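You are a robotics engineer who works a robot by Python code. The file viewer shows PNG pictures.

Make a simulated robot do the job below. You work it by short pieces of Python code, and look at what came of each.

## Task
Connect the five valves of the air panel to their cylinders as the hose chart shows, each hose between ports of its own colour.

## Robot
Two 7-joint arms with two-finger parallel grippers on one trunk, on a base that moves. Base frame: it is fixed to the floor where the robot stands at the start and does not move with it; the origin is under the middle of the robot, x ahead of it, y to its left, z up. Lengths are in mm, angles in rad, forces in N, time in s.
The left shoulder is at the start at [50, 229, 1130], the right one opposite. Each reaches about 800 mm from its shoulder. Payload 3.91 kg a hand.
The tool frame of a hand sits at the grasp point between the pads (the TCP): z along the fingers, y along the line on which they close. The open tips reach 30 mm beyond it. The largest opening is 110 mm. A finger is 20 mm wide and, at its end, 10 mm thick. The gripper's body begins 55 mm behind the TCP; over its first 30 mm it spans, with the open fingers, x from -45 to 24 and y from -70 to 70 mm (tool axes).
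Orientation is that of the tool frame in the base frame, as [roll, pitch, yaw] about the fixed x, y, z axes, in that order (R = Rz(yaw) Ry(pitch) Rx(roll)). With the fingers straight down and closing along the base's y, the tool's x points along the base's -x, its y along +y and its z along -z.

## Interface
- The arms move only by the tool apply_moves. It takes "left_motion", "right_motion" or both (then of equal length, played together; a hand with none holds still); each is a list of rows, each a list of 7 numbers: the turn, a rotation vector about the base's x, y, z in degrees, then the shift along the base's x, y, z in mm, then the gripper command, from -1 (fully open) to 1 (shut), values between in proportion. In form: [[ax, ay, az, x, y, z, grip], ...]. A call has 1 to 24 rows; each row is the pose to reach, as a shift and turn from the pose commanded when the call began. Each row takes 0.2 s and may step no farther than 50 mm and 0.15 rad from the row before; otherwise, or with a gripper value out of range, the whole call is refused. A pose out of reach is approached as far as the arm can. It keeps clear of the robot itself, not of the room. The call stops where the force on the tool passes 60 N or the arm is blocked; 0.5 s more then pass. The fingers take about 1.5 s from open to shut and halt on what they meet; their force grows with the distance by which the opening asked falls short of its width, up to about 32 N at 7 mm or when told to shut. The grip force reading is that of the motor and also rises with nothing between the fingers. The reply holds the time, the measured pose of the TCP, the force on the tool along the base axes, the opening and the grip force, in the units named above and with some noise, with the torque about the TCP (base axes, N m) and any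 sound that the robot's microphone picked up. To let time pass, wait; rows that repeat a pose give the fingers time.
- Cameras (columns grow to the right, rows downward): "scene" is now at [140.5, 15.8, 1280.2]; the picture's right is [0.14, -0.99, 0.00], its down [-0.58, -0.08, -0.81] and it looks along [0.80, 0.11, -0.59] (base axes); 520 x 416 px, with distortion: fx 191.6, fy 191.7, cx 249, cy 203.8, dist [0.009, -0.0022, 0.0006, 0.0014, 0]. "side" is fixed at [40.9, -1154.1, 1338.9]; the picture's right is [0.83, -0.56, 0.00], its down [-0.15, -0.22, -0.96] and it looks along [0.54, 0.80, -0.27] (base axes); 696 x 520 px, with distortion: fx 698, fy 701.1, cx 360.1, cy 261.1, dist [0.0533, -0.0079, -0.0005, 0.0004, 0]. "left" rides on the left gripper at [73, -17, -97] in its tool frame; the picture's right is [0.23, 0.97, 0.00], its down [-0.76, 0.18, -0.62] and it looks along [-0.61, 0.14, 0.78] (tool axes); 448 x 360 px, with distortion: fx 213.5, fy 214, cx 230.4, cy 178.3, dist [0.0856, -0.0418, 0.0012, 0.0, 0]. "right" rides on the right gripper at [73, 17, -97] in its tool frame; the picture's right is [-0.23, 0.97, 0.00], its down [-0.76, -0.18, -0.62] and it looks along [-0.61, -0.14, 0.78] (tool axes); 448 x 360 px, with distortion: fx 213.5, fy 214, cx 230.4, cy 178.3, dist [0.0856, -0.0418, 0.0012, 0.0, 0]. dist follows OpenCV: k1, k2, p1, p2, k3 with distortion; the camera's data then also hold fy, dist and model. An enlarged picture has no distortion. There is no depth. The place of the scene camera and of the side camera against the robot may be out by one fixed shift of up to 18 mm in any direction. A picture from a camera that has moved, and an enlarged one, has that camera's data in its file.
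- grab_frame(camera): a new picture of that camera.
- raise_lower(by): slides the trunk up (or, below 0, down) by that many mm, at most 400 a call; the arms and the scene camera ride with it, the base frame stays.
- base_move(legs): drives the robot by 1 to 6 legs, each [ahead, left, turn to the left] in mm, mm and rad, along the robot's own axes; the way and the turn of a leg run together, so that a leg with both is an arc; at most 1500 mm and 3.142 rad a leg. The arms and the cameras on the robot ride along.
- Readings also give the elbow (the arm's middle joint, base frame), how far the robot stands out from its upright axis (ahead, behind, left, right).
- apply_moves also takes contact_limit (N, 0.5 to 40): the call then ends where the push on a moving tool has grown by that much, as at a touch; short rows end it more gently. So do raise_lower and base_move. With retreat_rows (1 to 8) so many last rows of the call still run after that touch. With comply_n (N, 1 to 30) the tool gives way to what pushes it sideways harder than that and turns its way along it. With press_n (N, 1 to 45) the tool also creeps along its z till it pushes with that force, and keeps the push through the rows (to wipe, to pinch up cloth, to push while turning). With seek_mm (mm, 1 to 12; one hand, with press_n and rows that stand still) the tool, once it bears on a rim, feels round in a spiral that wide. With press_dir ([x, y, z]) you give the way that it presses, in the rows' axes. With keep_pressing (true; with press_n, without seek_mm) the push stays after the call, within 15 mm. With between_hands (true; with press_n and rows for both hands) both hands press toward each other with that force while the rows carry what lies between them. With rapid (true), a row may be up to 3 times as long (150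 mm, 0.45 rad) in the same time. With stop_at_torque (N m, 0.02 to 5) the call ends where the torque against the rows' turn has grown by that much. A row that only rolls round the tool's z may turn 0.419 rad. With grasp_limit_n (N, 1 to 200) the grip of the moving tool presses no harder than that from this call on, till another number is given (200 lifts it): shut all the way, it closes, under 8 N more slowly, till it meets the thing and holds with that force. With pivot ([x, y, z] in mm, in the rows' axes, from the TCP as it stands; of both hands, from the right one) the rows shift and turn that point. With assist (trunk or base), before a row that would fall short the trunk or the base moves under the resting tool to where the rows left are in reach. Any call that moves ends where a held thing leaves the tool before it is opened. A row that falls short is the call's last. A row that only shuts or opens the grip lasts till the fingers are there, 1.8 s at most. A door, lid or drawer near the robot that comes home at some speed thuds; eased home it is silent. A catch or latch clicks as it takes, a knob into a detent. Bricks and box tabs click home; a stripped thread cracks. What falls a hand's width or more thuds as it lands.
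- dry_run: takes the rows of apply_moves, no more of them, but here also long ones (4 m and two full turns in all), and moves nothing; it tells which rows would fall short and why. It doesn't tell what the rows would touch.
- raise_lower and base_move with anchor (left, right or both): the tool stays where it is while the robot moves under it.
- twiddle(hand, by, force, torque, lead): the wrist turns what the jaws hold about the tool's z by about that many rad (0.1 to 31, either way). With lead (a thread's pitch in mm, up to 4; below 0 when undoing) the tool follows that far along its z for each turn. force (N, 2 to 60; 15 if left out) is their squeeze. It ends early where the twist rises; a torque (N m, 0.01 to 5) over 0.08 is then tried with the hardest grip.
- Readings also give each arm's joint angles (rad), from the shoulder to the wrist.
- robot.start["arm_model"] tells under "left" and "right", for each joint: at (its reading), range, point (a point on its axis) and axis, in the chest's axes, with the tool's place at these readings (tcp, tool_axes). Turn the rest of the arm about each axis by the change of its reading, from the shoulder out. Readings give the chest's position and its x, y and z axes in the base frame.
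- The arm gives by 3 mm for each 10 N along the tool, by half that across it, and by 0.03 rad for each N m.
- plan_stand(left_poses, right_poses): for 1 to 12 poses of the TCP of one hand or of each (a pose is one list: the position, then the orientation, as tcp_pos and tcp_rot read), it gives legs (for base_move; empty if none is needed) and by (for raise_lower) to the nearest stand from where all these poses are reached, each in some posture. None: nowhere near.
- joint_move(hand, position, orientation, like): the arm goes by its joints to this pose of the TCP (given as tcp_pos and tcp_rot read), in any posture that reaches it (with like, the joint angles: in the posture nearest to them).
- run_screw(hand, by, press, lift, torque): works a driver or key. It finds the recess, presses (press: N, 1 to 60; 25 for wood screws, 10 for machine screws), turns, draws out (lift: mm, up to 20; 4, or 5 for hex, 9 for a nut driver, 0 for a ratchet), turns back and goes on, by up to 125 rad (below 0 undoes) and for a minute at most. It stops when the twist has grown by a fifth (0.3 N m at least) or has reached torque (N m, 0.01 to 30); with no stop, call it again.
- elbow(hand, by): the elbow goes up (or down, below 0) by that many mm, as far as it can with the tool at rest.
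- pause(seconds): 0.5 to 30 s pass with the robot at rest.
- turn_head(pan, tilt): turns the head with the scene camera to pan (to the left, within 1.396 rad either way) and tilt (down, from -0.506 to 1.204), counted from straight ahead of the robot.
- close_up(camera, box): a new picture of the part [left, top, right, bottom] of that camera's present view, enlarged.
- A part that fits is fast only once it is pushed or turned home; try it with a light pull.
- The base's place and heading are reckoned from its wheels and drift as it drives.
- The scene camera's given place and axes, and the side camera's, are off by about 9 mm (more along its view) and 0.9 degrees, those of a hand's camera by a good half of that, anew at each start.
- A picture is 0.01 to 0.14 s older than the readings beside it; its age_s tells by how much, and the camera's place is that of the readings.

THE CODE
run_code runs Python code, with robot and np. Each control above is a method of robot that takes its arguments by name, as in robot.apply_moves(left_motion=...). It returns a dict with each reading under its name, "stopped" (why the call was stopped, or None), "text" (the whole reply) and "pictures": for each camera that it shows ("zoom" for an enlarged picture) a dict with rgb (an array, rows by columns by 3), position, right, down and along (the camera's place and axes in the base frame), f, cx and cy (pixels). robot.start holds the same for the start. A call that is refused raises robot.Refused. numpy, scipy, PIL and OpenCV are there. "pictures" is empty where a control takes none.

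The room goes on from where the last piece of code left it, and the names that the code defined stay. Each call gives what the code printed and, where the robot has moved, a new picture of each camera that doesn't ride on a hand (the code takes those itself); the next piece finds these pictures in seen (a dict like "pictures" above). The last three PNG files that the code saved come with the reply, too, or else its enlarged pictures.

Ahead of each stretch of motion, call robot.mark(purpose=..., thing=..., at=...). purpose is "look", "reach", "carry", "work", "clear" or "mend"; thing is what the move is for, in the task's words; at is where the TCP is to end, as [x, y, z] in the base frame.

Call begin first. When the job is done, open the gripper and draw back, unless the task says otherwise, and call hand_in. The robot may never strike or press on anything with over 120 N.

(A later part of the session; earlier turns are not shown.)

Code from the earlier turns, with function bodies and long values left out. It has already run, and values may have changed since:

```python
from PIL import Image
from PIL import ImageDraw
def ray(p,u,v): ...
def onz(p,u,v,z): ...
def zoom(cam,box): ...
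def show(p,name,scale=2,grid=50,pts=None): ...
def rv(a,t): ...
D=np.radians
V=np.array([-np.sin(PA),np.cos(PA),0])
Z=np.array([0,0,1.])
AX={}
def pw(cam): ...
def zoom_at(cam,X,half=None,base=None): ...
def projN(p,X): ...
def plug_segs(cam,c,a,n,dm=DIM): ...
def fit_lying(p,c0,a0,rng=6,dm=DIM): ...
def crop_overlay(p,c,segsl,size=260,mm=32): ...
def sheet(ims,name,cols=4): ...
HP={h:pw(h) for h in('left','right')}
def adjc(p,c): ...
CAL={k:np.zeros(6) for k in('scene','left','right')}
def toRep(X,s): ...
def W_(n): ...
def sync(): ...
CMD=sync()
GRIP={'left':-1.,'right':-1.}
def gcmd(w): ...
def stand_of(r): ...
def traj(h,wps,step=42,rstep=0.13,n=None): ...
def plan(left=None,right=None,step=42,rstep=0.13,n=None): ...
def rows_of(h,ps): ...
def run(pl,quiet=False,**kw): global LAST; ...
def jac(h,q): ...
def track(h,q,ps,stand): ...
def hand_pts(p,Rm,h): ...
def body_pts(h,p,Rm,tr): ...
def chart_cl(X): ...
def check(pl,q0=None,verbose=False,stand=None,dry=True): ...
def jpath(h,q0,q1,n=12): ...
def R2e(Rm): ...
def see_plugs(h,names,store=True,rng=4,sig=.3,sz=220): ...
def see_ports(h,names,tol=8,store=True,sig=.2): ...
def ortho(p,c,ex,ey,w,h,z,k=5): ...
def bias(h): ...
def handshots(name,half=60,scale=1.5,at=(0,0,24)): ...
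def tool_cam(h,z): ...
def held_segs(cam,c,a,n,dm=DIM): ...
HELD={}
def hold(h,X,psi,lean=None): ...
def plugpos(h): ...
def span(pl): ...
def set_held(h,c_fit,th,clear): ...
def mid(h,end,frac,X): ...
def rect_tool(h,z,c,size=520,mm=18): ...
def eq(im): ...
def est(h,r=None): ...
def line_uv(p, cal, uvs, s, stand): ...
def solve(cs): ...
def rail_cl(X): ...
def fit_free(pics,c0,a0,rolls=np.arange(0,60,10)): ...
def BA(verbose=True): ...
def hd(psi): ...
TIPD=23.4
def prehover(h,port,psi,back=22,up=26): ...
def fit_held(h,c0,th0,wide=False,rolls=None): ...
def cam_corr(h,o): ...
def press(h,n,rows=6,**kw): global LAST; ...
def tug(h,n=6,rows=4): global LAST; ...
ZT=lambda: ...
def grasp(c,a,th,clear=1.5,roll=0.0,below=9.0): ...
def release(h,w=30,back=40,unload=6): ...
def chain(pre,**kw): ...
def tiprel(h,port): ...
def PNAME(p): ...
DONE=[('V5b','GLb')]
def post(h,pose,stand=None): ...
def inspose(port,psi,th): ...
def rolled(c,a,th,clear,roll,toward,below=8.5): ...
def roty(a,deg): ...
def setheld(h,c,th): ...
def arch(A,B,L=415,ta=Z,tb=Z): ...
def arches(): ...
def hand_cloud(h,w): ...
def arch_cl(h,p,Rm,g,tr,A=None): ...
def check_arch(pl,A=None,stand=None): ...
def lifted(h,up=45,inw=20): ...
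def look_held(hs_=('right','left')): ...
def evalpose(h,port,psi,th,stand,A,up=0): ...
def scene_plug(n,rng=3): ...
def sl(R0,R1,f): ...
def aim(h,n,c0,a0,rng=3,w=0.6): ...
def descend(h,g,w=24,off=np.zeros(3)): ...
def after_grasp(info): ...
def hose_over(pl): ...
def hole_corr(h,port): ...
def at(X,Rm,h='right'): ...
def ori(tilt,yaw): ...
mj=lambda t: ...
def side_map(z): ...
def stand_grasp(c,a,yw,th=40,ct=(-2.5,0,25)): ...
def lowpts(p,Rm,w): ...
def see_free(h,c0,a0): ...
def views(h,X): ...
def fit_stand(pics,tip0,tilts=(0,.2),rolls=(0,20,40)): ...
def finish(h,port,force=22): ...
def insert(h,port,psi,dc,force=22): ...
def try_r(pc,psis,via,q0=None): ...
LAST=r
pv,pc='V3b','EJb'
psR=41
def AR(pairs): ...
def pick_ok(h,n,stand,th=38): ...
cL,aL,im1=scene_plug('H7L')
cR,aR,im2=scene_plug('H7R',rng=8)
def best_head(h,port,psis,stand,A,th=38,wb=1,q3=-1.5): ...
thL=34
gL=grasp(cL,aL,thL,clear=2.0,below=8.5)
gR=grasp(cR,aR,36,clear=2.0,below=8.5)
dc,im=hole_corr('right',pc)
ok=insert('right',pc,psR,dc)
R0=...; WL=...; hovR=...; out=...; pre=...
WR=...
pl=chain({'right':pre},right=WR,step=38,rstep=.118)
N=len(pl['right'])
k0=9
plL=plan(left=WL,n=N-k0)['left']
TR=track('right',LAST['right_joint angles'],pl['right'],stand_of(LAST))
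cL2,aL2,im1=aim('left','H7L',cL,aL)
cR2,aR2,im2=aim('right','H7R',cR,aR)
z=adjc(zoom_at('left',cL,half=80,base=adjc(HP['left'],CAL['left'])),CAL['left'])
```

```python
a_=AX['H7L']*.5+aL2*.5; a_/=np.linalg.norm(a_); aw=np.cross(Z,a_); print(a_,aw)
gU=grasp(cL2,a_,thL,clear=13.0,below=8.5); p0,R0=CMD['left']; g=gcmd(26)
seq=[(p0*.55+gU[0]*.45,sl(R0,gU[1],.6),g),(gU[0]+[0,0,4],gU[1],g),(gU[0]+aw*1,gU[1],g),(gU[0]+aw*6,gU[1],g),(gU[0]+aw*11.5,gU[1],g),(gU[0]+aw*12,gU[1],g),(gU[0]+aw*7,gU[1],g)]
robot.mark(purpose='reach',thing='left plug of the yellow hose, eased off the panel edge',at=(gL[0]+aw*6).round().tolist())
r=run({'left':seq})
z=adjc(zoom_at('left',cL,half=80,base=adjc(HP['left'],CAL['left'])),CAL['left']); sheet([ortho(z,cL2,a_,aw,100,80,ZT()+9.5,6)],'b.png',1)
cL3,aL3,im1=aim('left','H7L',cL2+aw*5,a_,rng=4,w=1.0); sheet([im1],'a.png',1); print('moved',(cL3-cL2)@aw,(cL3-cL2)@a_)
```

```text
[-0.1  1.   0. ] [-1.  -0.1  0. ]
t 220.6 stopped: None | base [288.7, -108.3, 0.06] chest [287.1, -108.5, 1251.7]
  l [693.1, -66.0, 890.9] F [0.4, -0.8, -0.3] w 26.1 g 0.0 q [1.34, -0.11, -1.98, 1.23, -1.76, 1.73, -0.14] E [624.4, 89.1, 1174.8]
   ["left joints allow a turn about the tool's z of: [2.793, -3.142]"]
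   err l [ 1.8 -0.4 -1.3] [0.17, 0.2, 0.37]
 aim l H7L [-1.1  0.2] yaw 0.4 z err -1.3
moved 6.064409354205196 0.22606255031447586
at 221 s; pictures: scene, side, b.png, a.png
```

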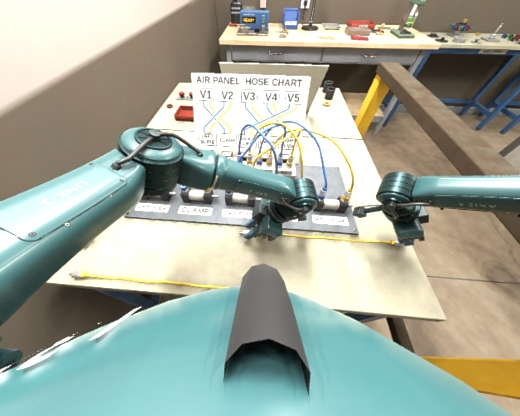

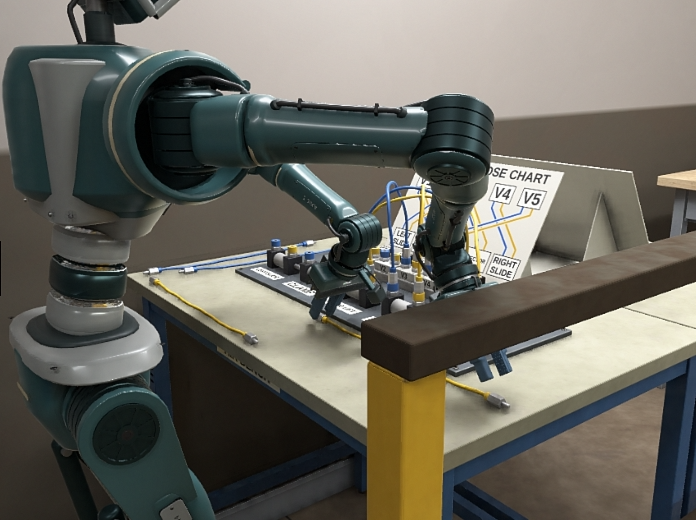

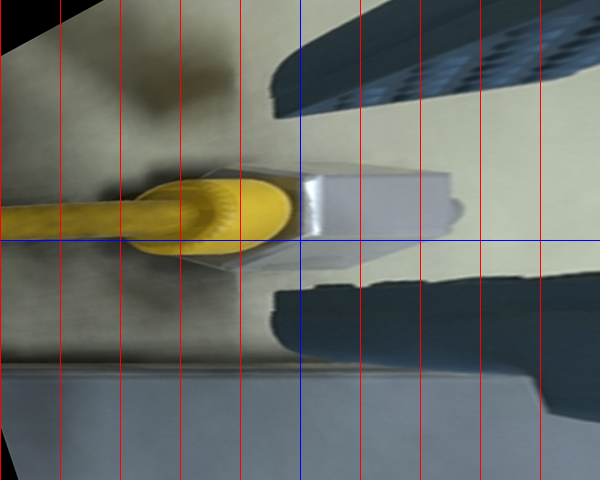

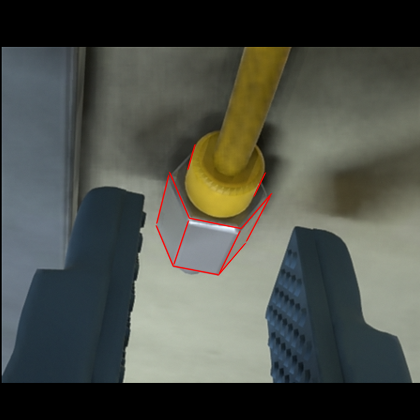

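```python
cc=cL3+aw*(7-(cL3-cL2)@aw); cc[2]=cL2[2]+.8
gL=grasp(cc,a_,thL,clear=2.0,below=8.5); gR=grasp(cR2,aR2,36,clear=2.0,below=8.5); g=gcmd(22); p0=CMD['left'][0]; print(gL[0]-p0)
seqL=[(p0,gL[1],g),(p0*.6+gL[0]*.4,gL[1],g),(gL[0]+[0,0,1.5],gL[1],g),(gL[0],gL[1],g),(gL[0]-aw*1.0,gL[1],1.0),(gL[0]-aw*1.0,gL[1],1.0)]
robot.mark(purpose='reach',thing='both plugs of the yellow hose',at=gR[0].round().tolist())
r=run({'left':seqL,'right':descend('right',gR,25)})
after_grasp({'left':(cc,thL),'right':(cR2,36)})
```

```text
[ -0.    0.2 -10.2]
t 221.9 stopped: None | base [288.7, -108.3, 0.06] chest [286.3, -107.1, 1255.4]
  l [693.1, -64.8, 882.3] F [0.2, 0.5, 0.4] w 17.1 g 32.1 q [1.33, -0.12, -2.0, 1.22, -1.76, 1.7, -0.15] E [620.9, 84.5, 1171.0]
  r [727.0, -472.0, 882.1] F [0.0, 0.3, -1.0] w 16.8 g 32.5 q [1.46, 0.87, -2.16, 1.71, -2.13, 1.45, -0.5] E [573.8, -545.4, 1218.4]
   ["left joints allow a turn about the tool's z of: [2.793, -3.316]", "right joints allow a turn about the tool's z of: [3.665, -2.618]"]
   err l [-0.6  0.6 -0.4] [-0.31, 0.14, -0.15]
   err r [ 0.9 -0.6 -0.4] [0.15, -0.2, -0.08]
 held l c [ 0.2  0.  29.6] tilt 34.2 yaw 0.2 roll -1.0 score 3.86 tip [-19.1   0.1  42.7]
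  expected [-0.2  0.  29.3] -> held [ 0.5 -0.  29.1] far corner below centre 9.2 depth 6.0
 held r c [ 0.2 -0.  29.3] tilt 35.8 yaw 0.4 roll 1.0 score 3.49 tip [-18.8   0.1  43. ]
  expected [ 0.1  0.  29.4] -> held [ 0.2 -0.  29.4] far corner below centre 8.6 depth 6.3
at 222 s; pictures: scene, side, a.png
```

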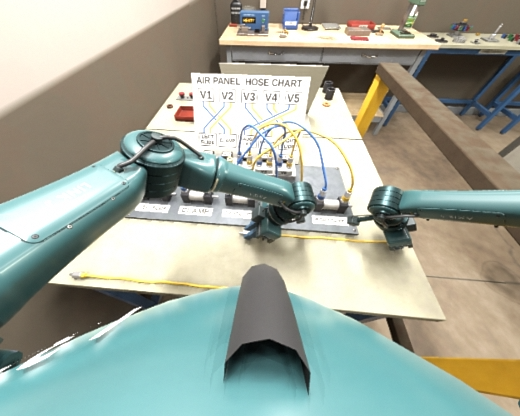

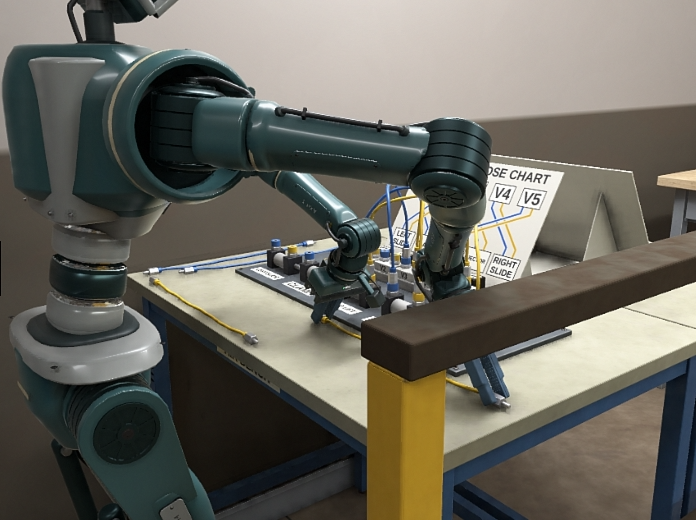

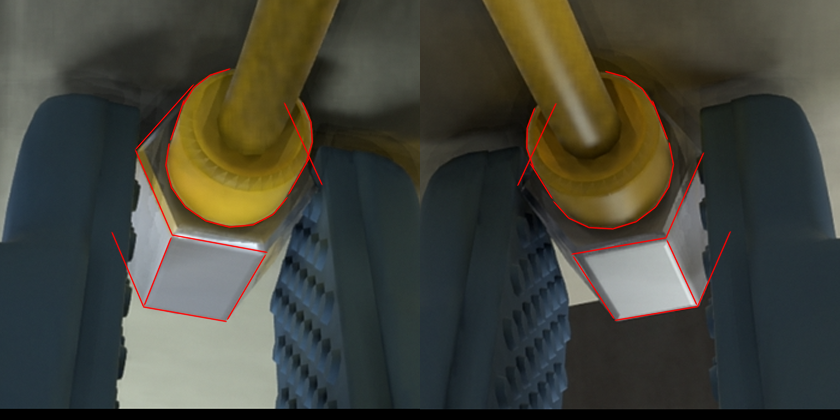

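```python
pv,pc='V2y','LSy'; psL,psR=-66,55
eL=hold('left',W_(pv)+[0,0,TIPD+18],psL); eR=hold('right',[715,40,1040],psR)
WL=[lifted('left',40,8),mid('left',eL,.25,[680,-30,980]),mid('left',eL,.55,[705,80,1050]),mid('left',eL,.85,[810,165,1065]),hold('left',[905,150,1040],psL),hold('left',W_(pv)+V*35+[0,0,68],psL),eL]
WR=[lifted('right',40,8),mid('right',eR,.25,[700,-410,985]),mid('right',eR,.55,[680,-270,1045]),mid('right',eR,.85,[685,-110,1075]),hold('right',[705,0,1060],psR),eR]
pl=plan(left=WL,right=WR,step=37,rstep=.115)
qe=check(pl); check_arch(pl); span(pl); hose_over(pl)
for (p,Rm,g),(p2,R2,g2) in zip(pl['left'],pl['right']): print((p+Rm@HELD['left'][0]).round(),(p2+R2@HELD['right'][0]).round())
Sd=side_map(pw('side')); z=side_map(zoom('side',[0,260,348,520])); 
im=Image.fromarray(z['rgb']); d_=ImageDraw.Draw(im)
for dx,col in((0,'red'),(100,'yellow'),(150,'lime'),(200,'cyan')):
    uv=projN(z,[[288.7+dx,-108+.06*dx,zz] for zz in range(300,1001,100)]); d_.line([tuple(u) for u in uv],fill=col)
    for u,zz in zip(uv,range(300,1001,100)): d_.text(tuple(u),str(zz),fill=col)
im.resize((1044,780)).save('a.png')
```

```text
rows 21 arm-arm 77@1
 l err 0.1 margin 0.26(j6@1) wall 45 rail 344 chart 99 chest 136 lowest 913 q_end [1.18, 0.51, -1.35, 0.85, -0.89, 0.84, -1.3] E [ 575.3  273.6 1153. ]
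 r err 0.0 margin 0.19(j4@14) wall 484 rail 71 chart 135 chest 113 lowest 907 q_end [1.34, 0.38, -1.63, 2.01, -2.58, 0.86, 0.99] E [ 642.1 -411.4 1185.6]
 dry: every row is in reach
 arch l [58, 59, 65, 76, 81, 88, 93, 96, 99, 106, 115, 129, 136, 136, 132, 135, 127, 96, 64, 35, 24] (24, 'fing', 'V3b-EJb')
 arch r [64, 66, 73, 83, 97, 106, 115, 122, 128, 131, 129, 132, 126, 127, 123, 120, 112, 105, 94, 82, 78] (64, 'body', 'V4y-RSy')
 hose need [395, 383, 373, 366, 359, 355, 358, 362, 366, 365, 368, 372, 373, 365, 356, 350, 342, 323, 306, 291, 287]
 hose above arches ['-', '-', '-', '-', '-', '-', '-', '-', '-', '-', '-', '-', '-', '-', '-', '-', '-', '-', 227, '-', '-']
[692. -54. 872.] [ 727. -487.  871.]
[692. -58. 905.] [ 726. -479.  901.]
[688. -54. 931.] [ 722. -466.  926.]
[683. -46. 954.] [ 714. -449.  949.]
[680. -34. 974.] [ 706. -429.  969.]
[681. -18. 994.] [ 700. -408.  986.]
[ 685.    6. 1014.] [ 694. -384. 1001.]
[ 691.   35. 1032.] [ 688. -356. 1015.]
[ 699.   64. 1045.] [ 683. -326. 1028.]
[ 709.   88. 1052.] [ 680. -294. 1038.]
[ 727.  115. 1056.] [ 680. -263. 1047.]
[ 751.  140. 1059.] [ 681. -232. 1055.]
[ 781.  159. 1062.] [ 682. -199. 1062.]
[ 811.  165. 1065.] [ 683. -165. 1068.]
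[ 847.  161. 1060.] [ 684. -132. 1073.]
[ 882.  156. 1050.] [ 686.  -98. 1075.]
[ 913.  146. 1035.] [ 690.  -65. 1073.]
[ 933.  122. 1016.] [ 697.  -32. 1067.]
[944.  93. 997.] [ 705.   -0. 1060.]
[947.  65. 975.] [ 712.   29. 1047.]
[947.  53. 966.] [ 715.   40. 1040.]
at 222 s; pictures: scene, side, a.png
```

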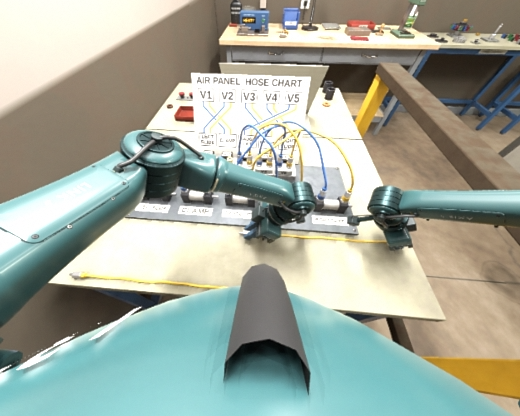

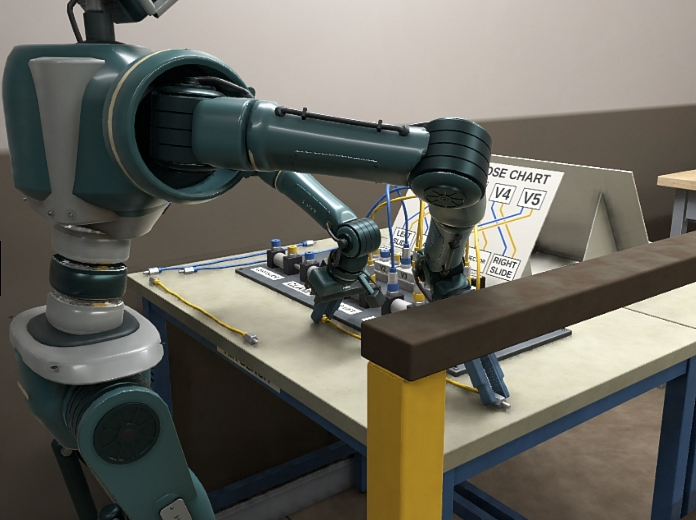

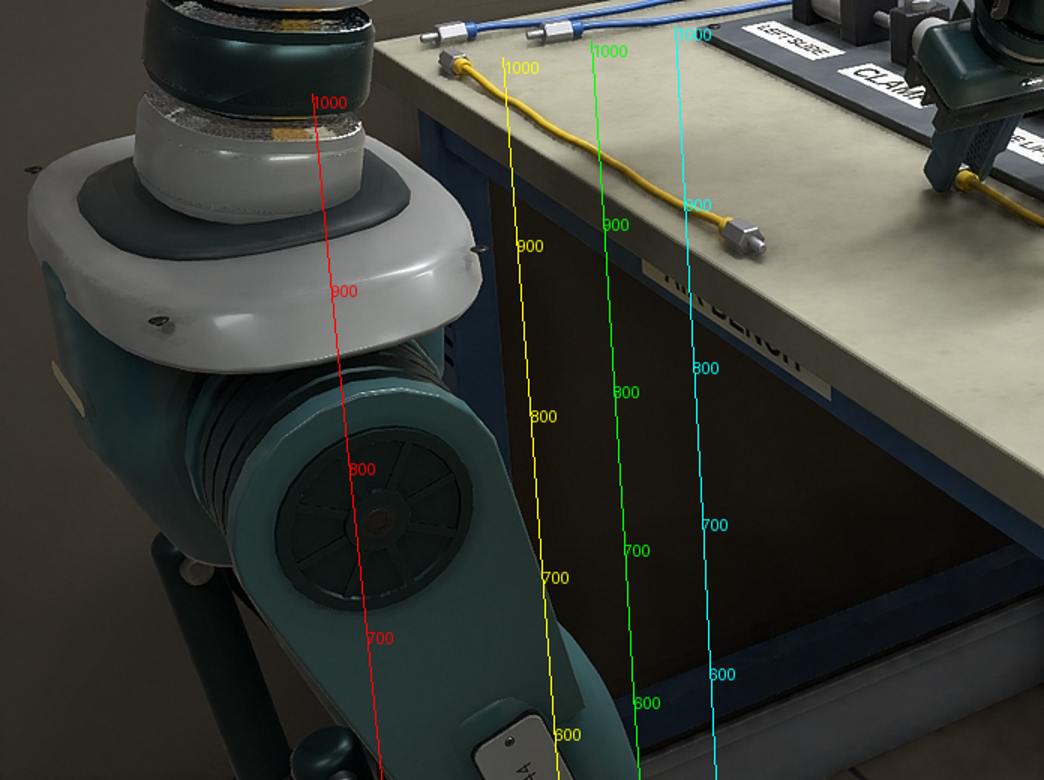

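```python
WR=[lifted('right',40,10),mid('right',eR,.28,[698,-390,985]),mid('right',eR,.6,[680,-240,1040]),mid('right',eR,.88,[688,-90,1062]),hold('right',[705,0,1052],psR),eR]
pl=plan(left=WL,right=WR,step=37,rstep=.115)
check(pl,dry=False); check_arch(pl); span(pl)
robot.mark(purpose='carry',thing='yellow hose to V2 and LEFT SLIDE',at=eL[0].round().tolist())
r=run(pl)
o=look_held(); dc,im=hole_corr('left',pv); sheet([im],'b.png',1)
```

```text
rows 21 arm-arm 74@1
 l err 0.1 margin 0.26(j6@1) wall 45 rail 344 chart 99 chest 136 lowest 913 q_end [1.18, 0.51, -1.35, 0.85, -0.89, 0.84, -1.3] E [ 575.3  273.6 1153. ]
 r err 0.0 margin 0.20(j4@13) wall 484 rail 72 chart 135 chest 114 lowest 906 q_end [1.32, 0.38, -1.62, 2.01, -2.57, 0.87, 0.96] E [ 640.7 -411.8 1180.4]
 arch l [58, 59, 65, 76, 81, 88, 93, 96, 99, 106, 115, 129, 136, 136, 132, 135, 127, 96, 64, 35, 24] (24, 'fing', 'V3b-EJb')
 arch r [64, 65, 72, 82, 90, 98, 106, 116, 124, 127, 127, 130, 123, 123, 119, 115, 110, 103, 93, 81, 78] (64, 'body', 'V4y-RSy')
 hose need [395, 381, 370, 361, 353, 348, 352, 358, 364, 364, 368, 373, 375, 367, 356, 349, 343, 323, 305, 290, 287]
t 224.4 stopped: stopped in row 11 (right hand): the held thing left the tool; the commanded pose is now the measured one | base [288.8, -108.6, 0.06] chest [287.8, -106.6, 1254.8]
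  l [694.0, 63.6, 1070.5] F [0.2, 0.6, 0.7] w 17.1 g 32.3 q [1.56, 0.86, -1.55, 2.06, -1.63, 1.4, -0.16] E [529.4, 358.3, 1250.9]
  r [683.1, -329.5, 1044.8] F [0.5, 0.5, 0.9] w 0.0 g 25.4 q [1.69, 1.12, -1.79, 2.22, -1.72, 1.39, -0.2] E [520.6, -593.9, 1269.7]
   ["left joints allow a turn about the tool's z of: [2.793, -3.142]", "right joints allow a turn about the tool's z of: [3.142, -2.793]", 'heard: thud', 'stopped in row 11 (right hand): the held thing left the tool; the commanded pose is now the measured one']
   err l [-242.5   -8.9   89. ] [44.54, 12.35, -9.31]
   err r [ -18.4 -347.6  -11.4] [-51.32, 13.14, 14.89]
 held l c [-1.4  0.5 32.3] tilt 32.2 yaw 0.1 roll 1.0 score 3.85 tip [-21.2   0.5  44.8]
Traceback (most recent call last):
  File "code151", line 7, in <module>
    o=look_held(); dc,im=hole_corr('left',pv); sheet([im],'b.png',1)
                         ~~~~~~~~~^^^^^^^^^^^
  File "code85", line 5, in hole_corr
    u,v=proj(adjc(base,CAL[h]),Xt); z=tool_cam(h,zoom(h,[round(u-38),round(v-38),round(u+38),round(v+23)]))
                                                 ~~~~^^^^^^^^^^^^^^^^^^^^^^^^^^^^^^^^^^^^^^^^^^^^^^^^^^^^^
  File "code4", line 31, in zoom
    return robot.close_up(camera=cam,box=[int(b) for b in box])['pictures']['zoom']
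           ~~~~~~~~~~~~~~^^^^^^^^^^^^^^^^^^^^^^^^^^^^^^^^^^^^^^
Refused: -36 is not a number from 0 to 448
at 224 s; pictures: scene, side, a.png
```

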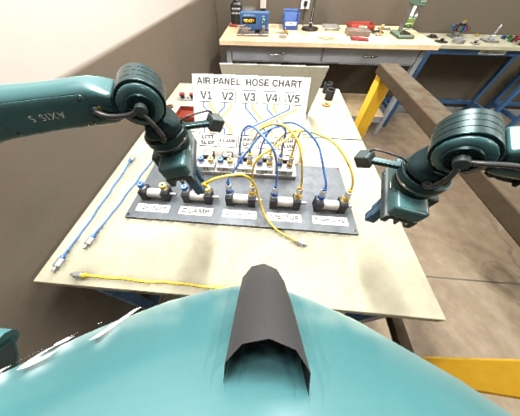

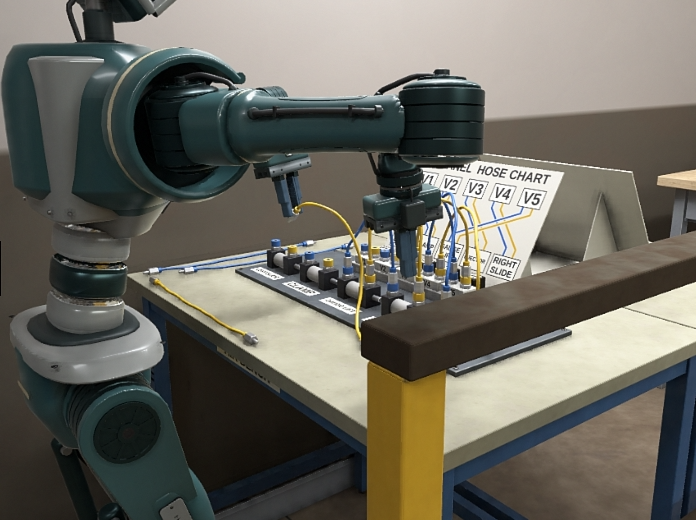

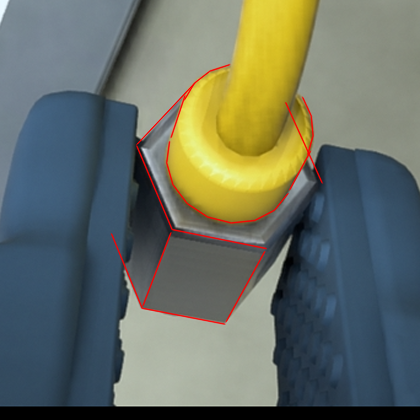

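```python
for i in range(6,12): print(i+1,pl['left'][i][0].round(),pl['right'][i][0].round())
one={h:[(*est(h),1.0)] for h in('left','right')}; span(one)
S2=pw('scene'); z=adjc(zoom('scene',[230,170,340,258]),CAL['scene']); show(z,'a.png',2)
X=onz(adjc(S2,CAL['scene']),302,244,857); print(X)
z2=adjc(zoom_at('scene',X,base=adjc(S2,CAL['scene'])),CAL['scene']); show(z2,'b.png',1.5)
sheet([HP['left']['rgb'],HP['right']['rgb']],'c.png',2)
```

```text
7 [ 683.    6. 1043.] [ 693. -373. 1021.]
8 [ 688.   37. 1061.] [ 687. -349. 1034.]
9 [ 695.   69. 1074.] [ 682. -324. 1045.]
10 [ 704.   97. 1079.] [ 677. -296. 1055.]
11 [ 721.  126. 1082.] [ 675. -268. 1063.]
12 [ 744.  153. 1084.] [ 674. -240. 1069.]
 hose need [364]
[ 682.8 -214.7  857. ]
at 224 s; pictures: a.png, b.png, c.png
```

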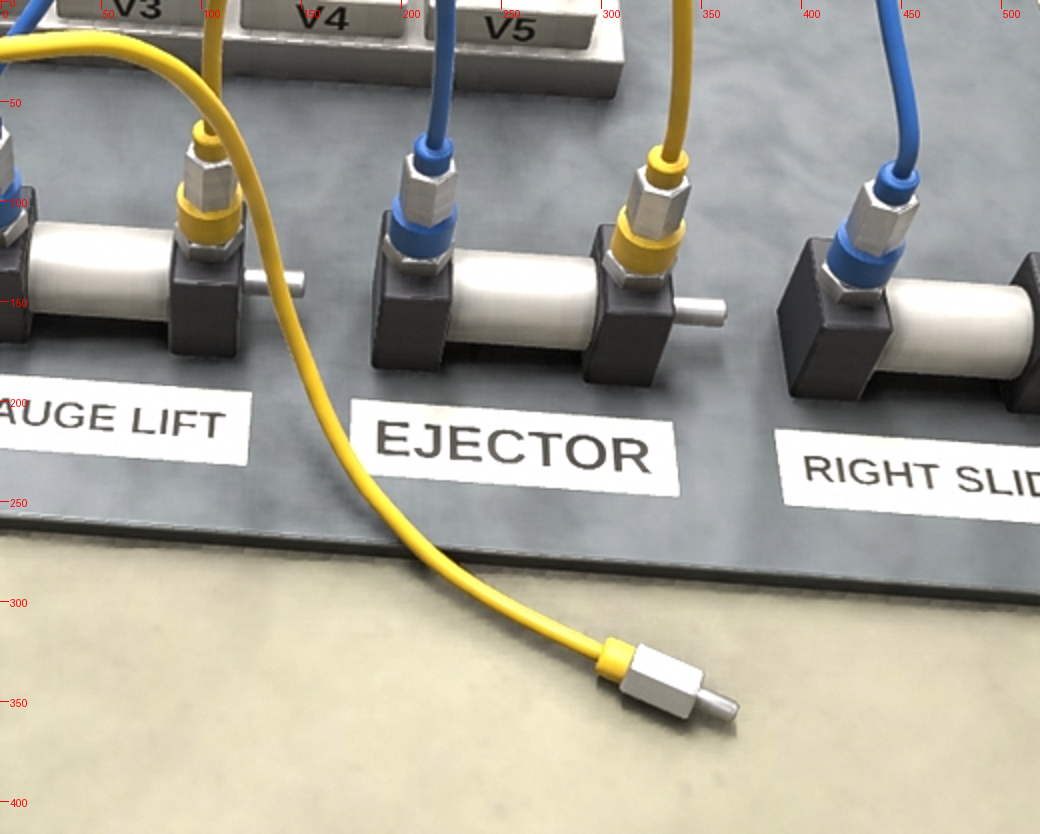

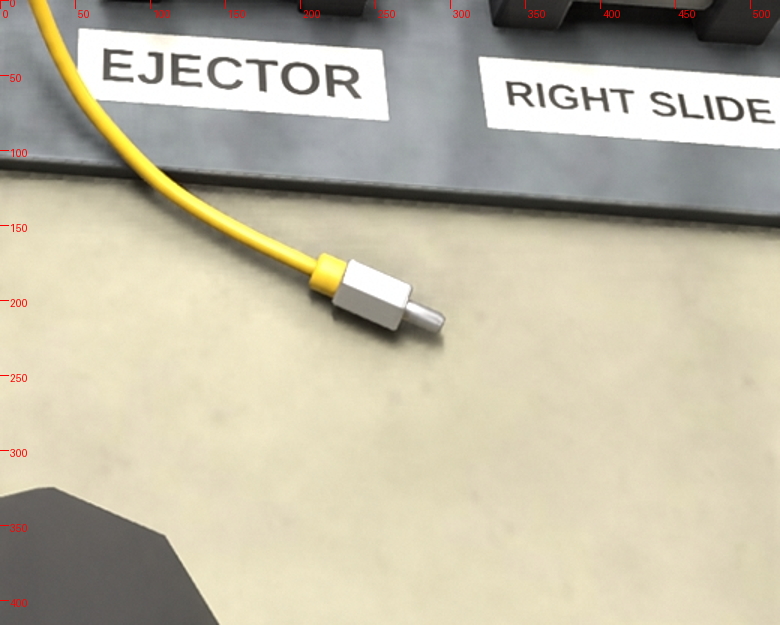

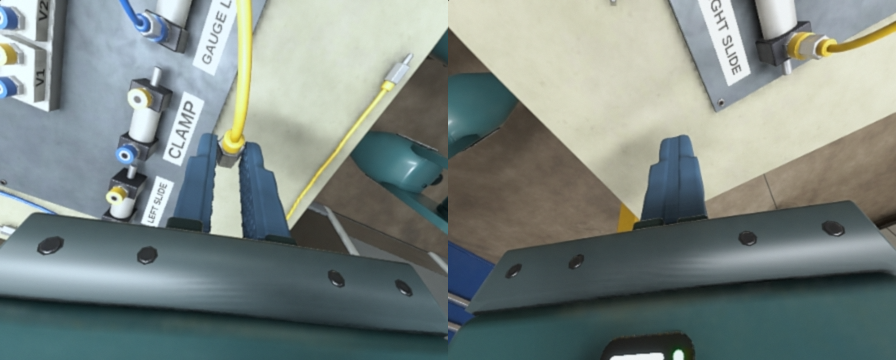

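```python
cR=onz(z2,250,195,857); t_=onz(z2,294,216,857); aR=(t_-cR)/np.linalg.norm(t_-cR); print(cR,aR)
c5,a5=fit_lying(z2,cR,aR,rng=4); print(c5,a5)
zr=adjc(zoom('right',[120,0,220,60]),CAL['right']); zl=None
c6,a6,n6,ims=fit_free([z2],c5,a5,rolls=[0,15,30,45]); 
sheet([crop_overlay(z2,c5,plug_segs(z2['position'],c5,a5,Z),400,28)]+ims,'a.png',2)
# hose on the vertical plane through both plugs
T,Rt=est('left'); PL=T+Rt@HELD['left'][0]
Sd=side_map(pw('side')); zs=side_map(zoom('side',[280,180,400,370])); show(zs,'b.png',1.5)
for uv in((270,315),(240,298),(215,278),(190,250),(165,215),(150,180),(135,130),(115,70),(90,35),(50,21)):
    o,dv=z['position'],ray(z,*uv)[1] if isinstance(ray(z,*uv),tuple) else ray(z,*uv)
    nrm=np.cross(Z,PL-c5); s_=((c5-o)@nrm)/(dv@nrm); Xh=o+dv*s_; print(Xh.round(),round(np.linalg.norm((Xh-c5)[:2])))
```

```text
[ 689.5 -209.7  857. ] [-0.4 -0.9  0. ]
[ 688.6 -208.3  857. ] [-0.3 -0.9  0. ]
fit [ 688.8 -208.6  856.6] [-0.342, -0.939, 0.015] [-0.83, 0.29, -0.48] offs [] -4.9067013975537455
[ 690. -168.  877.] 41
[ 691. -147.  891.] 61
[ 691. -130.  910.] 78
[ 692. -113.  936.] 96
[692. -96. 967.] 112
[693. -86. 997.] 122
[ 693.  -77. 1035.] 132
[ 693.  -66. 1076.] 143
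[ 694.  -54. 1096.] 154
[ 694.  -36. 1101.] 172
at 224 s; pictures: a.png, b.png
```

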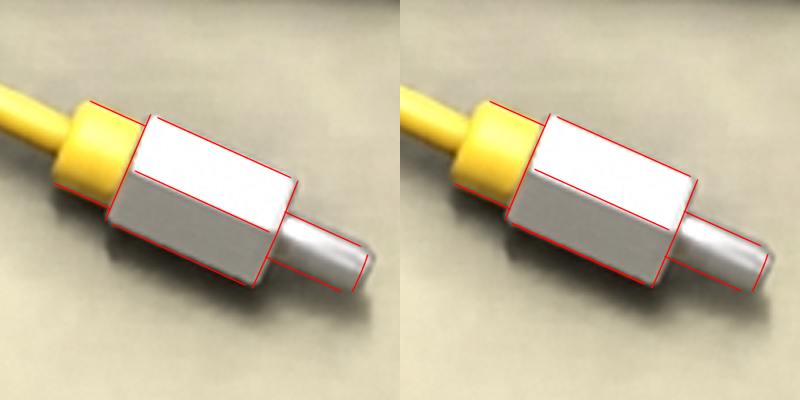

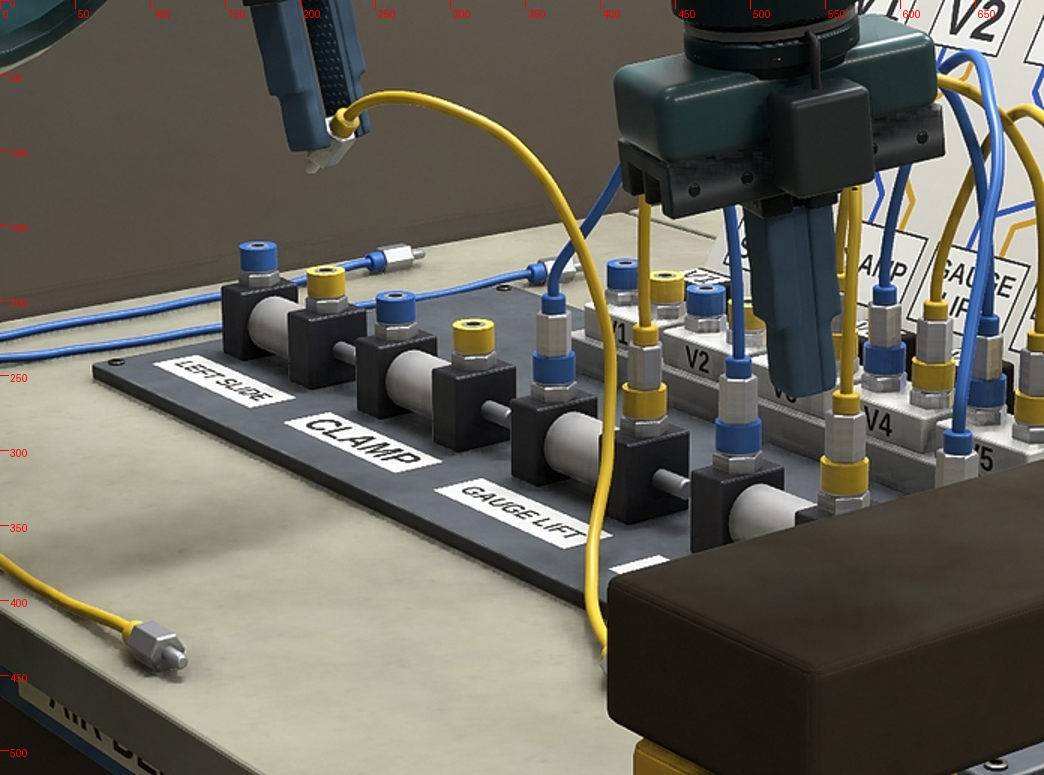

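```python
thR=32
setheld('left',(0.2,29.6),32.8)
CMD['left']=est('left'); CMD['right']=est('right'); GRIP['right']=1.0
RL=CMD['left'][1]; aL_=RL@HELD['left'][1]; print('left plug axis',aL_)
eL1=at([705,160,965],RL,'left')
aR0=np.array([-.25,-.97,0]); aR0/=np.linalg.norm(aR0)
gR=grasp(c5,aR0,thR,clear=1.5,below=8.5); hovR=(gR[0]+[0,0,38],gR[1],gcmd(30)); R0=CMD['right'][1]
pl=plan(left=[at([700,130,1020],RL,'left'),eL1],right=[(np.array([685,-290,1010.]),sl(R0,gR[1],.4),gcmd(15)),(hovR[0]+[-3,-20,32],sl(R0,gR[1],.85),gcmd(28)),hovR],step=26,rstep=.1)
check(pl); check_arch(pl)
print('dist',np.linalg.norm(np.array([705,160,965])-c5))
```

```text
left plug axis [-0.1  0.7 -0.7]
rows 9 arm-arm 127@8
 l err 0.0 margin 0.44(j4@1) wall 53 rail 569 chart 135 chest 191 lowest 1030 q_end [1.41, 1.1, -1.63, 1.99, -1.72, 1.22, -0.47] E [ 464.7  400.8 1228.4]
 r err 0.0 margin 0.31(j6@8) wall 578 rail 129 chart 135 chest 173 lowest 940 q_end [1.44, 0.21, -1.97, 1.52, -1.63, 1.7, 0.09] E [ 656.8 -361.2 1207. ]
 dry: every row is in reach
 arch l [101, 108, 117, 126, 134, 132, 126, 121, 118] (101, 'fing', 'V5b-GLb')
 arch r [120, 111, 95, 84, 73, 63, 58, 45, 42] (42, 'cam', 'V5y-GLy')
dist 384.200171258792
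at 224 s; pictures: scene, side
```

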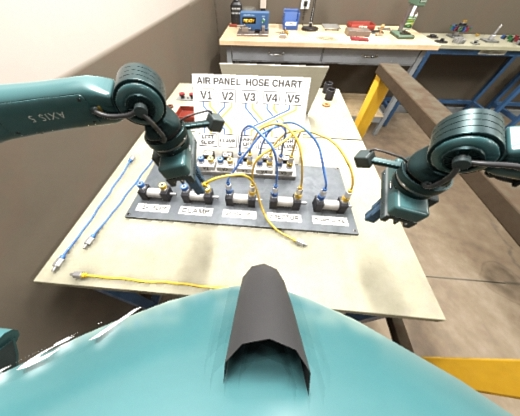

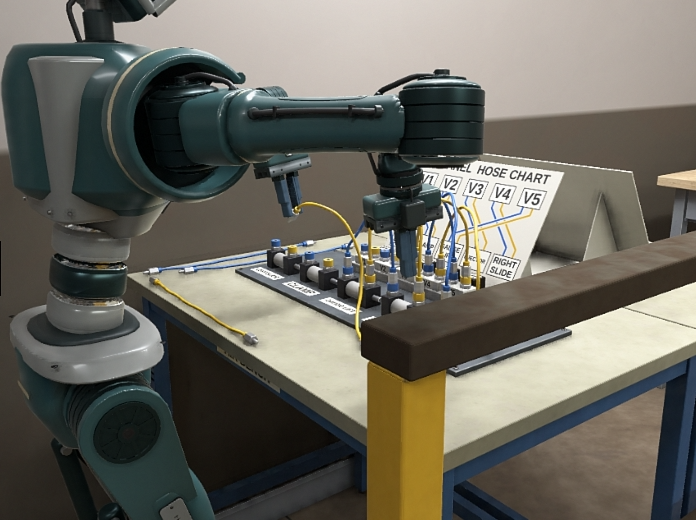

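```python
RL2=rv(RL[:,1],0)@RL
RL2=max([rv(RL[:,1],D(s_*15))@RL for s_ in(1,-1)],key=lambda R_:(R_@HELD['left'][1])[2])
eL1=at([700,175,955],RL2,'left')
plL=plan(left=[at([698,135,1015],sl(RL,RL2,.5),'left'),eL1],step=26,rstep=.1)['left']
plR=plan(right=[(np.array([685,-290,1010.]),sl(R0,gR[1],.4),gcmd(15)),(hovR[0]+[-3,-20,32],sl(R0,gR[1],.85),gcmd(28)),hovR],n=len(plL)+3)['right']
pl={'left':plL+[plL[-1]]*(len(plR)-len(plL)),'right':plR}; check(pl,dry=False)
robot.mark(purpose='mend',thing='fallen plug of the yellow hose',at=gR[0].round().tolist())
r=run(pl)
cR2,aR2,im2=aim('right','H7R',c5,aR0,rng=10,w=1.0); sheet([im2],'a.png',1); show(HP['right'],'b.png',2); print(cR2,aR2)
```

```text
rows 10 arm-arm 105@9
 l err 0.0 margin 0.45(j4@0) wall 72 rail 570 chart 135 chest 191 lowest 1024 q_end [1.46, 0.97, -1.71, 1.96, -1.83, 1.43, -0.33] E [ 499.3  380.6 1231.7]
 r err 0.0 margin 0.31(j4@0) wall 578 rail 129 chart 135 chest 174 lowest 940 q_end [1.44, 0.21, -1.97, 1.52, -1.63, 1.7, 0.09] E [ 656.8 -361.2 1207. ]
t 227.4 stopped: None | base [288.7, -108.3, 0.06] chest [287.9, -107.2, 1256.0]
  l [698.4, 170.7, 983.5] F [-0.1, 0.3, 0.5] w 17.1 g 32.5 q [1.47, 0.97, -1.72, 1.96, -1.82, 1.42, -0.34] E [498.1, 380.8, 1234.5]
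  r [693.6, -194.5, 917.4] F [0.3, -0.9, -0.5] w 30.0 g 0.0 q [1.44, 0.21, -1.97, 1.51, -1.64, 1.7, 0.08] E [656.9, -363.2, 1208.6]
   ["left joints allow a turn about the tool's z of: [2.618, -3.316]", "right joints allow a turn about the tool's z of: [2.967, -2.967]"]
   err l [ 0.2 -0.9 -0.8] [-0.24, -0.17, -0.16]
   err r [ 0.9 -1.5 -0.9] [0.22, 0.21, -0.05]
 aim r H7R [-0.8 -0. ] yaw -7.2 z err -1.3
[ 687.8 -208.4  857.6] [-0.4 -0.9  0. ]
at 227 s; pictures: scene, side, a.png, b.png
```

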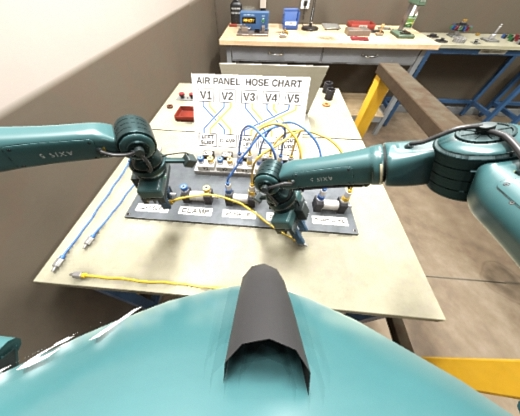

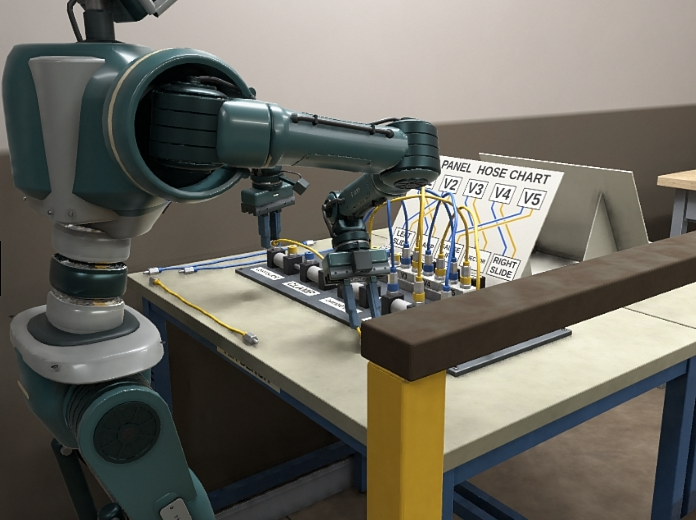

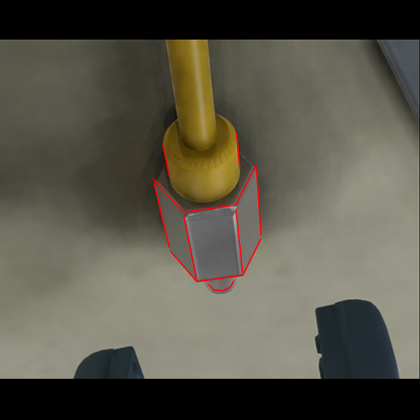

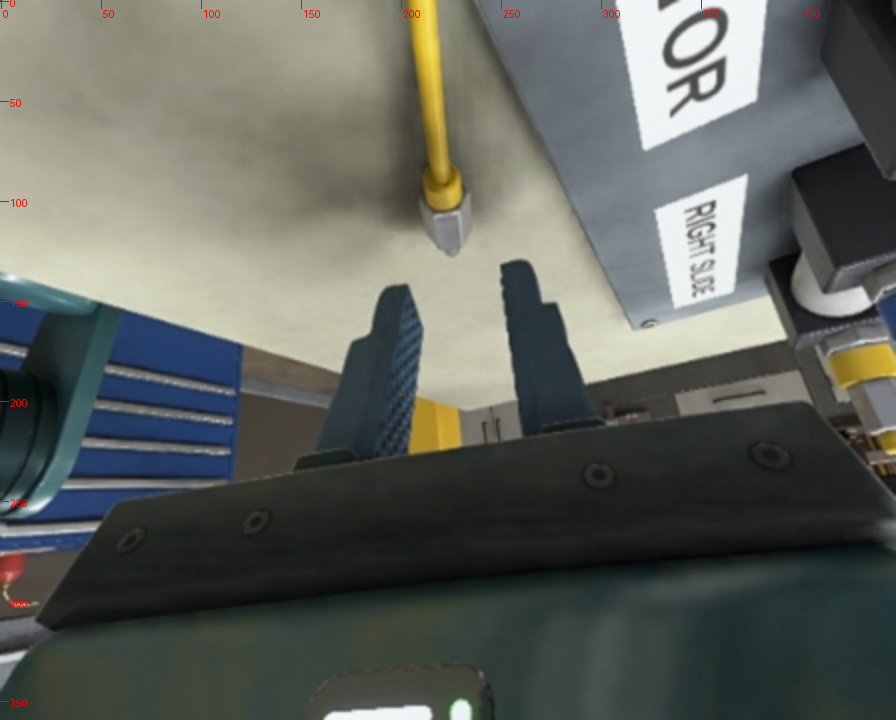

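```python
a_=aR2*.6+a5*.4; a_/=np.linalg.norm(a_); cR2=cR2*.7+c5*.3
gR=grasp(cR2,a_,thR,clear=1.4,below=8.7); seq=descend('right',gR,25); check({'right':seq},dry=False); check_arch({'right':seq})
r=run({'right':seq})
after_grasp({'right':(cR2,thR)})
```

```text
rows 6 arm-arm 108@0
 r err 0.0 margin 0.33(j6@0) wall 580 rail 180 chart 135 chest 178 lowest 902 q_end [1.36, 0.18, -1.99, 1.4, -1.64, 1.65, 0.13] E [ 652.5 -354.1 1182.9]
 arch r [34, 33, 35, 36, 36, 36] (33, 'cam', 'V5y-GLy')
t 229.1 stopped: None | base [288.7, -108.4, 0.06] chest [287.8, -107.1, 1256.0]
  r [694.8, -195.5, 880.9] F [1.4, 0.0, 2.9] w 16.8 g 31.7 q [1.36, 0.19, -1.98, 1.4, -1.64, 1.65, 0.12] E [649.6, -354.6, 1182.3]
   ["right joints allow a turn about the tool's z of: [2.793, -2.967]"]
   err r [ 2.5 -2.  -0.4] [0.09, -0.02, -0.13]
 held r c [-0.9 -0.2 28.5] tilt 31.5 yaw -0.2 roll -0.0 score 3.05 tip [-20.9  -0.3  40.7]
  expected [-0.6  0.  28.6] -> held [-1.1 -0.2 28.7] far corner below centre 8.3 depth 7.0
at 229 s; pictures: scene, side, a.png
```

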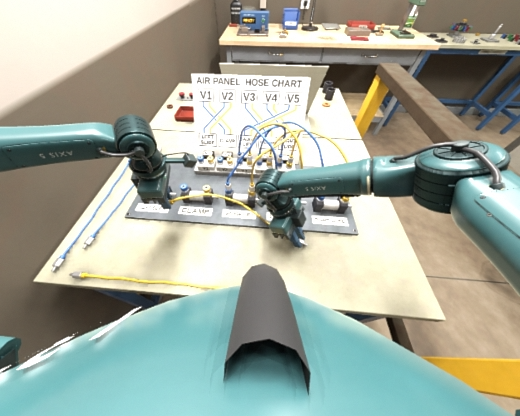

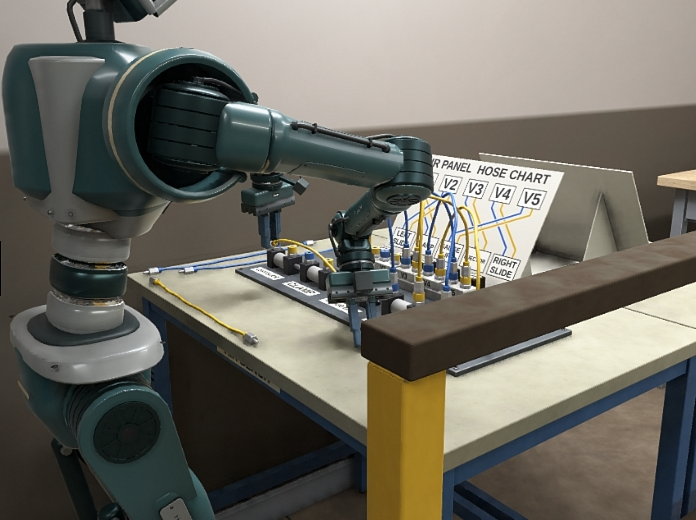

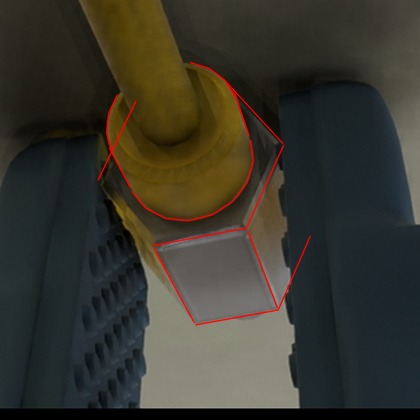

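```python
eL=hold('left',W_(pv)+[0,0,TIPD+18],psL); eR=hold('right',[715,40,1030],psR)
WL=[mid('left',eL,.35,[735,170,1015]),mid('left',eL,.75,[815,165,1045]),hold('left',[905,145,1035],psL),hold('left',W_(pv)+V*35+[0,0,68],psL),eL]
WR=[lifted('right',38,14),mid('right',eR,.35,[690,-140,975]),mid('right',eR,.7,[690,-60,1025]),mid('right',eR,.95,[703,5,1035]),eR]
pl=plan(left=WL,right=WR,step=28,rstep=.095)
qe=check(pl); check_arch(pl); span(pl); hose_over(pl)
for (p,Rm,g),(p2,R2,g2) in zip(pl['left'],pl['right']): print((p+Rm@HELD['left'][0]).round(),(p2+R2@HELD['right'][0]).round())
```

```text
rows 20 arm-arm 114@0
 l err 0.0 margin 0.54(j4@1) wall 46 rail 600 chart 99 chest 218 lowest 981 q_end [1.16, 0.52, -1.32, 0.86, -0.89, 0.84, -1.31] E [ 574.2  275.5 1150. ]
 r err 0.0 margin 0.16(j5@19) wall 483 rail 96 chart 135 chest 119 lowest 913 q_end [1.17, 0.4, -1.54, 2.02, -2.71, 0.85, 0.92] E [ 627.  -418.6 1141.7]
 dry: every row is in reach
 arch l [95, 110, 125, 140, 151, 148, 145, 139, 135, 132, 129, 128, 130, 133, 114, 92, 71, 51, 33, 25] (25, 'fing', 'V3b-EJb')
 arch r [28, 21, 24, 32, 40, 48, 59, 70, 83, 91, 97, 103, 102, 100, 99, 99, 97, 89, 79, 76] (21, 'cam', 'V5y-GLy')
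 hose need [363, 353, 344, 336, 330, 324, 319, 315, 312, 309, 307, 308, 310, 314, 313, 309, 303, 297, 287, 283]
 hose above arches ['-', '-', '-', '-', '-', '-', '-', '-', '-', '-', '-', '-', '-', '-', '-', '-', '-', '-', '-', '-']
[702. 175. 962.] [ 690. -205.  868.]
[708. 174. 977.] [ 693. -196.  894.]
[715. 172. 992.] [ 693. -187.  912.]
[ 724.  171. 1004.] [ 693. -177.  927.]
[ 733.  170. 1014.] [ 692. -169.  941.]
[ 744.  169. 1021.] [ 691. -160.  954.]
[ 757.  168. 1028.] [ 690. -150.  965.]
[ 772.  168. 1035.] [ 690. -140.  975.]
[ 789.  167. 1040.] [ 690. -128.  986.]
[ 807.  166. 1044.] [ 689. -115.  996.]
[ 828.  164. 1045.] [ 689. -101. 1006.]
[ 853.  160. 1044.] [ 689.  -87. 1015.]
[ 878.  154. 1041.] [ 689.  -73. 1022.]
[ 901.  147. 1036.] [ 690.  -58. 1025.]
[ 919.  135. 1027.] [ 692.  -44. 1028.]
[ 933.  118. 1015.] [ 695.  -30. 1030.]
[ 942.  100. 1001.] [ 698.  -15. 1033.]
[945.  80. 987.] [ 703.    3. 1035.]
[947.  61. 972.] [ 711.   29. 1032.]
[947.  53. 966.] [ 715.   40. 1030.]
at 229 s; pictures: scene, side
```

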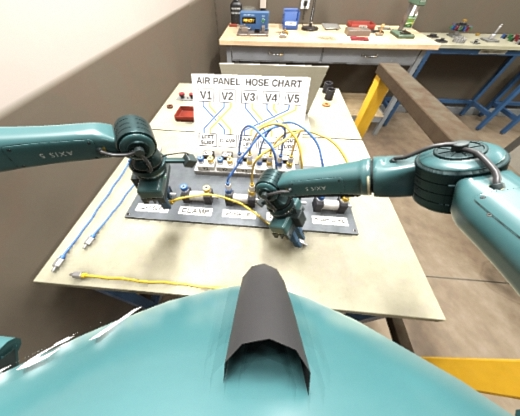

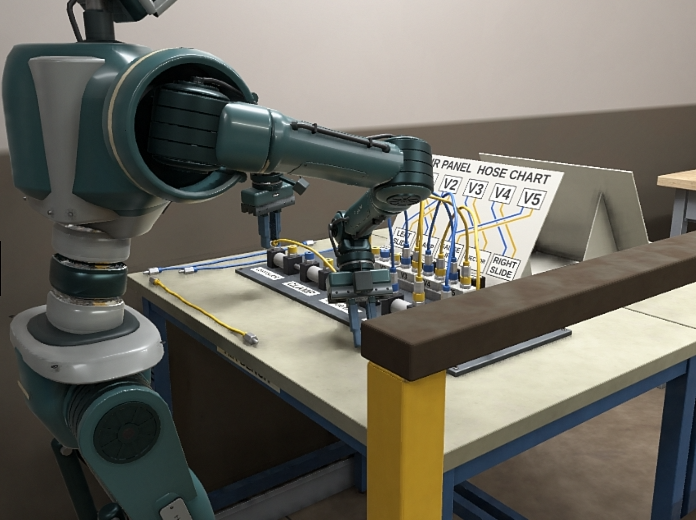

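```python
psR=62; eR=hold('right',[712,50,1030],psR)
WR=[lifted('right',38,14),mid('right',eR,.35,[688,-140,975]),mid('right',eR,.7,[685,-55,1025]),mid('right',eR,.95,[698,12,1035]),eR]
pl=plan(left=WL,right=WR,step=28,rstep=.095)
qe=check(pl,dry=False); check_arch(pl)
robot.mark(purpose='carry',thing='yellow hose to V2 and LEFT SLIDE',at=eL[0].round().tolist())
r=run(pl)
o=look_held()
if not r['stopped']: dc,im=hole_corr('left',pv); sheet([im],'b.png',1)
```

```text
rows 20 arm-arm 114@0
 l err 0.0 margin 0.54(j4@1) wall 46 rail 600 chart 99 chest 218 lowest 981 q_end [1.16, 0.52, -1.32, 0.86, -0.89, 0.84, -1.31] E [ 574.2  275.5 1150. ]
 r err 0.0 margin 0.30(j6@1) wall 473 rail 92 chart 135 chest 132 lowest 913 q_end [1.18, 0.4, -1.54, 1.96, -2.56, 0.73, 0.75] E [ 628.5 -419.4 1145.9]
 arch l [95, 110, 125, 140, 151, 148, 145, 139, 135, 132, 129, 128, 130, 133, 114, 92, 71, 51, 33, 25] (25, 'fing', 'V3b-EJb')
 arch r [28, 21, 25, 33, 41, 50, 61, 73, 84, 90, 96, 102, 105, 104, 104, 105, 98, 91, 83, 80] (21, 'cam', 'V5y-GLy')
t 233.6 stopped: None | base [288.7, -108.4, 0.06] chest [287.2, -108.5, 1254.3]
  l [936.5, 73.5, 980.4] F [0.1, -0.4, -0.4] w 17.1 g 32.4 q [1.16, 0.51, -1.3, 0.85, -0.91, 0.85, -1.3] E [576.0, 271.3, 1147.9]
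  r [701.3, 27.9, 1045.4] F [-0.7, 0.0, 0.1] w 16.8 g 32.0 q [1.18, 0.4, -1.53, 1.96, -2.55, 0.73, 0.73] E [630.3, -418.7, 1142.8]
   ["left joints allow a turn about the tool's z of: [1.745, -4.887]", "right joints allow a turn about the tool's z of: [3.142, -4.363]"]
   err l [ 1.3 -2.4 -0.9] [-0.11, -0.19, 0.07]
   err r [ 0.4 -0.1 -0.1] [-0.03, 0.1, 0.14]
 held r c [-1.5 -0.4 29.4] tilt 30.7 yaw -0.4 roll -1.0 score 3.94 tip [-21.6  -0.6  41.4]
 held l c [-0.5  0.3 30.9] tilt 32.9 yaw 0.3 roll 1.0 score 4.01 tip [-20.2   0.4  43.6]
 hole corr [-1.4  1.1  0. ] score 6.15 reading corr [-1.2  1.9]
at 234 s; pictures: scene, side, a.png, b.png
```

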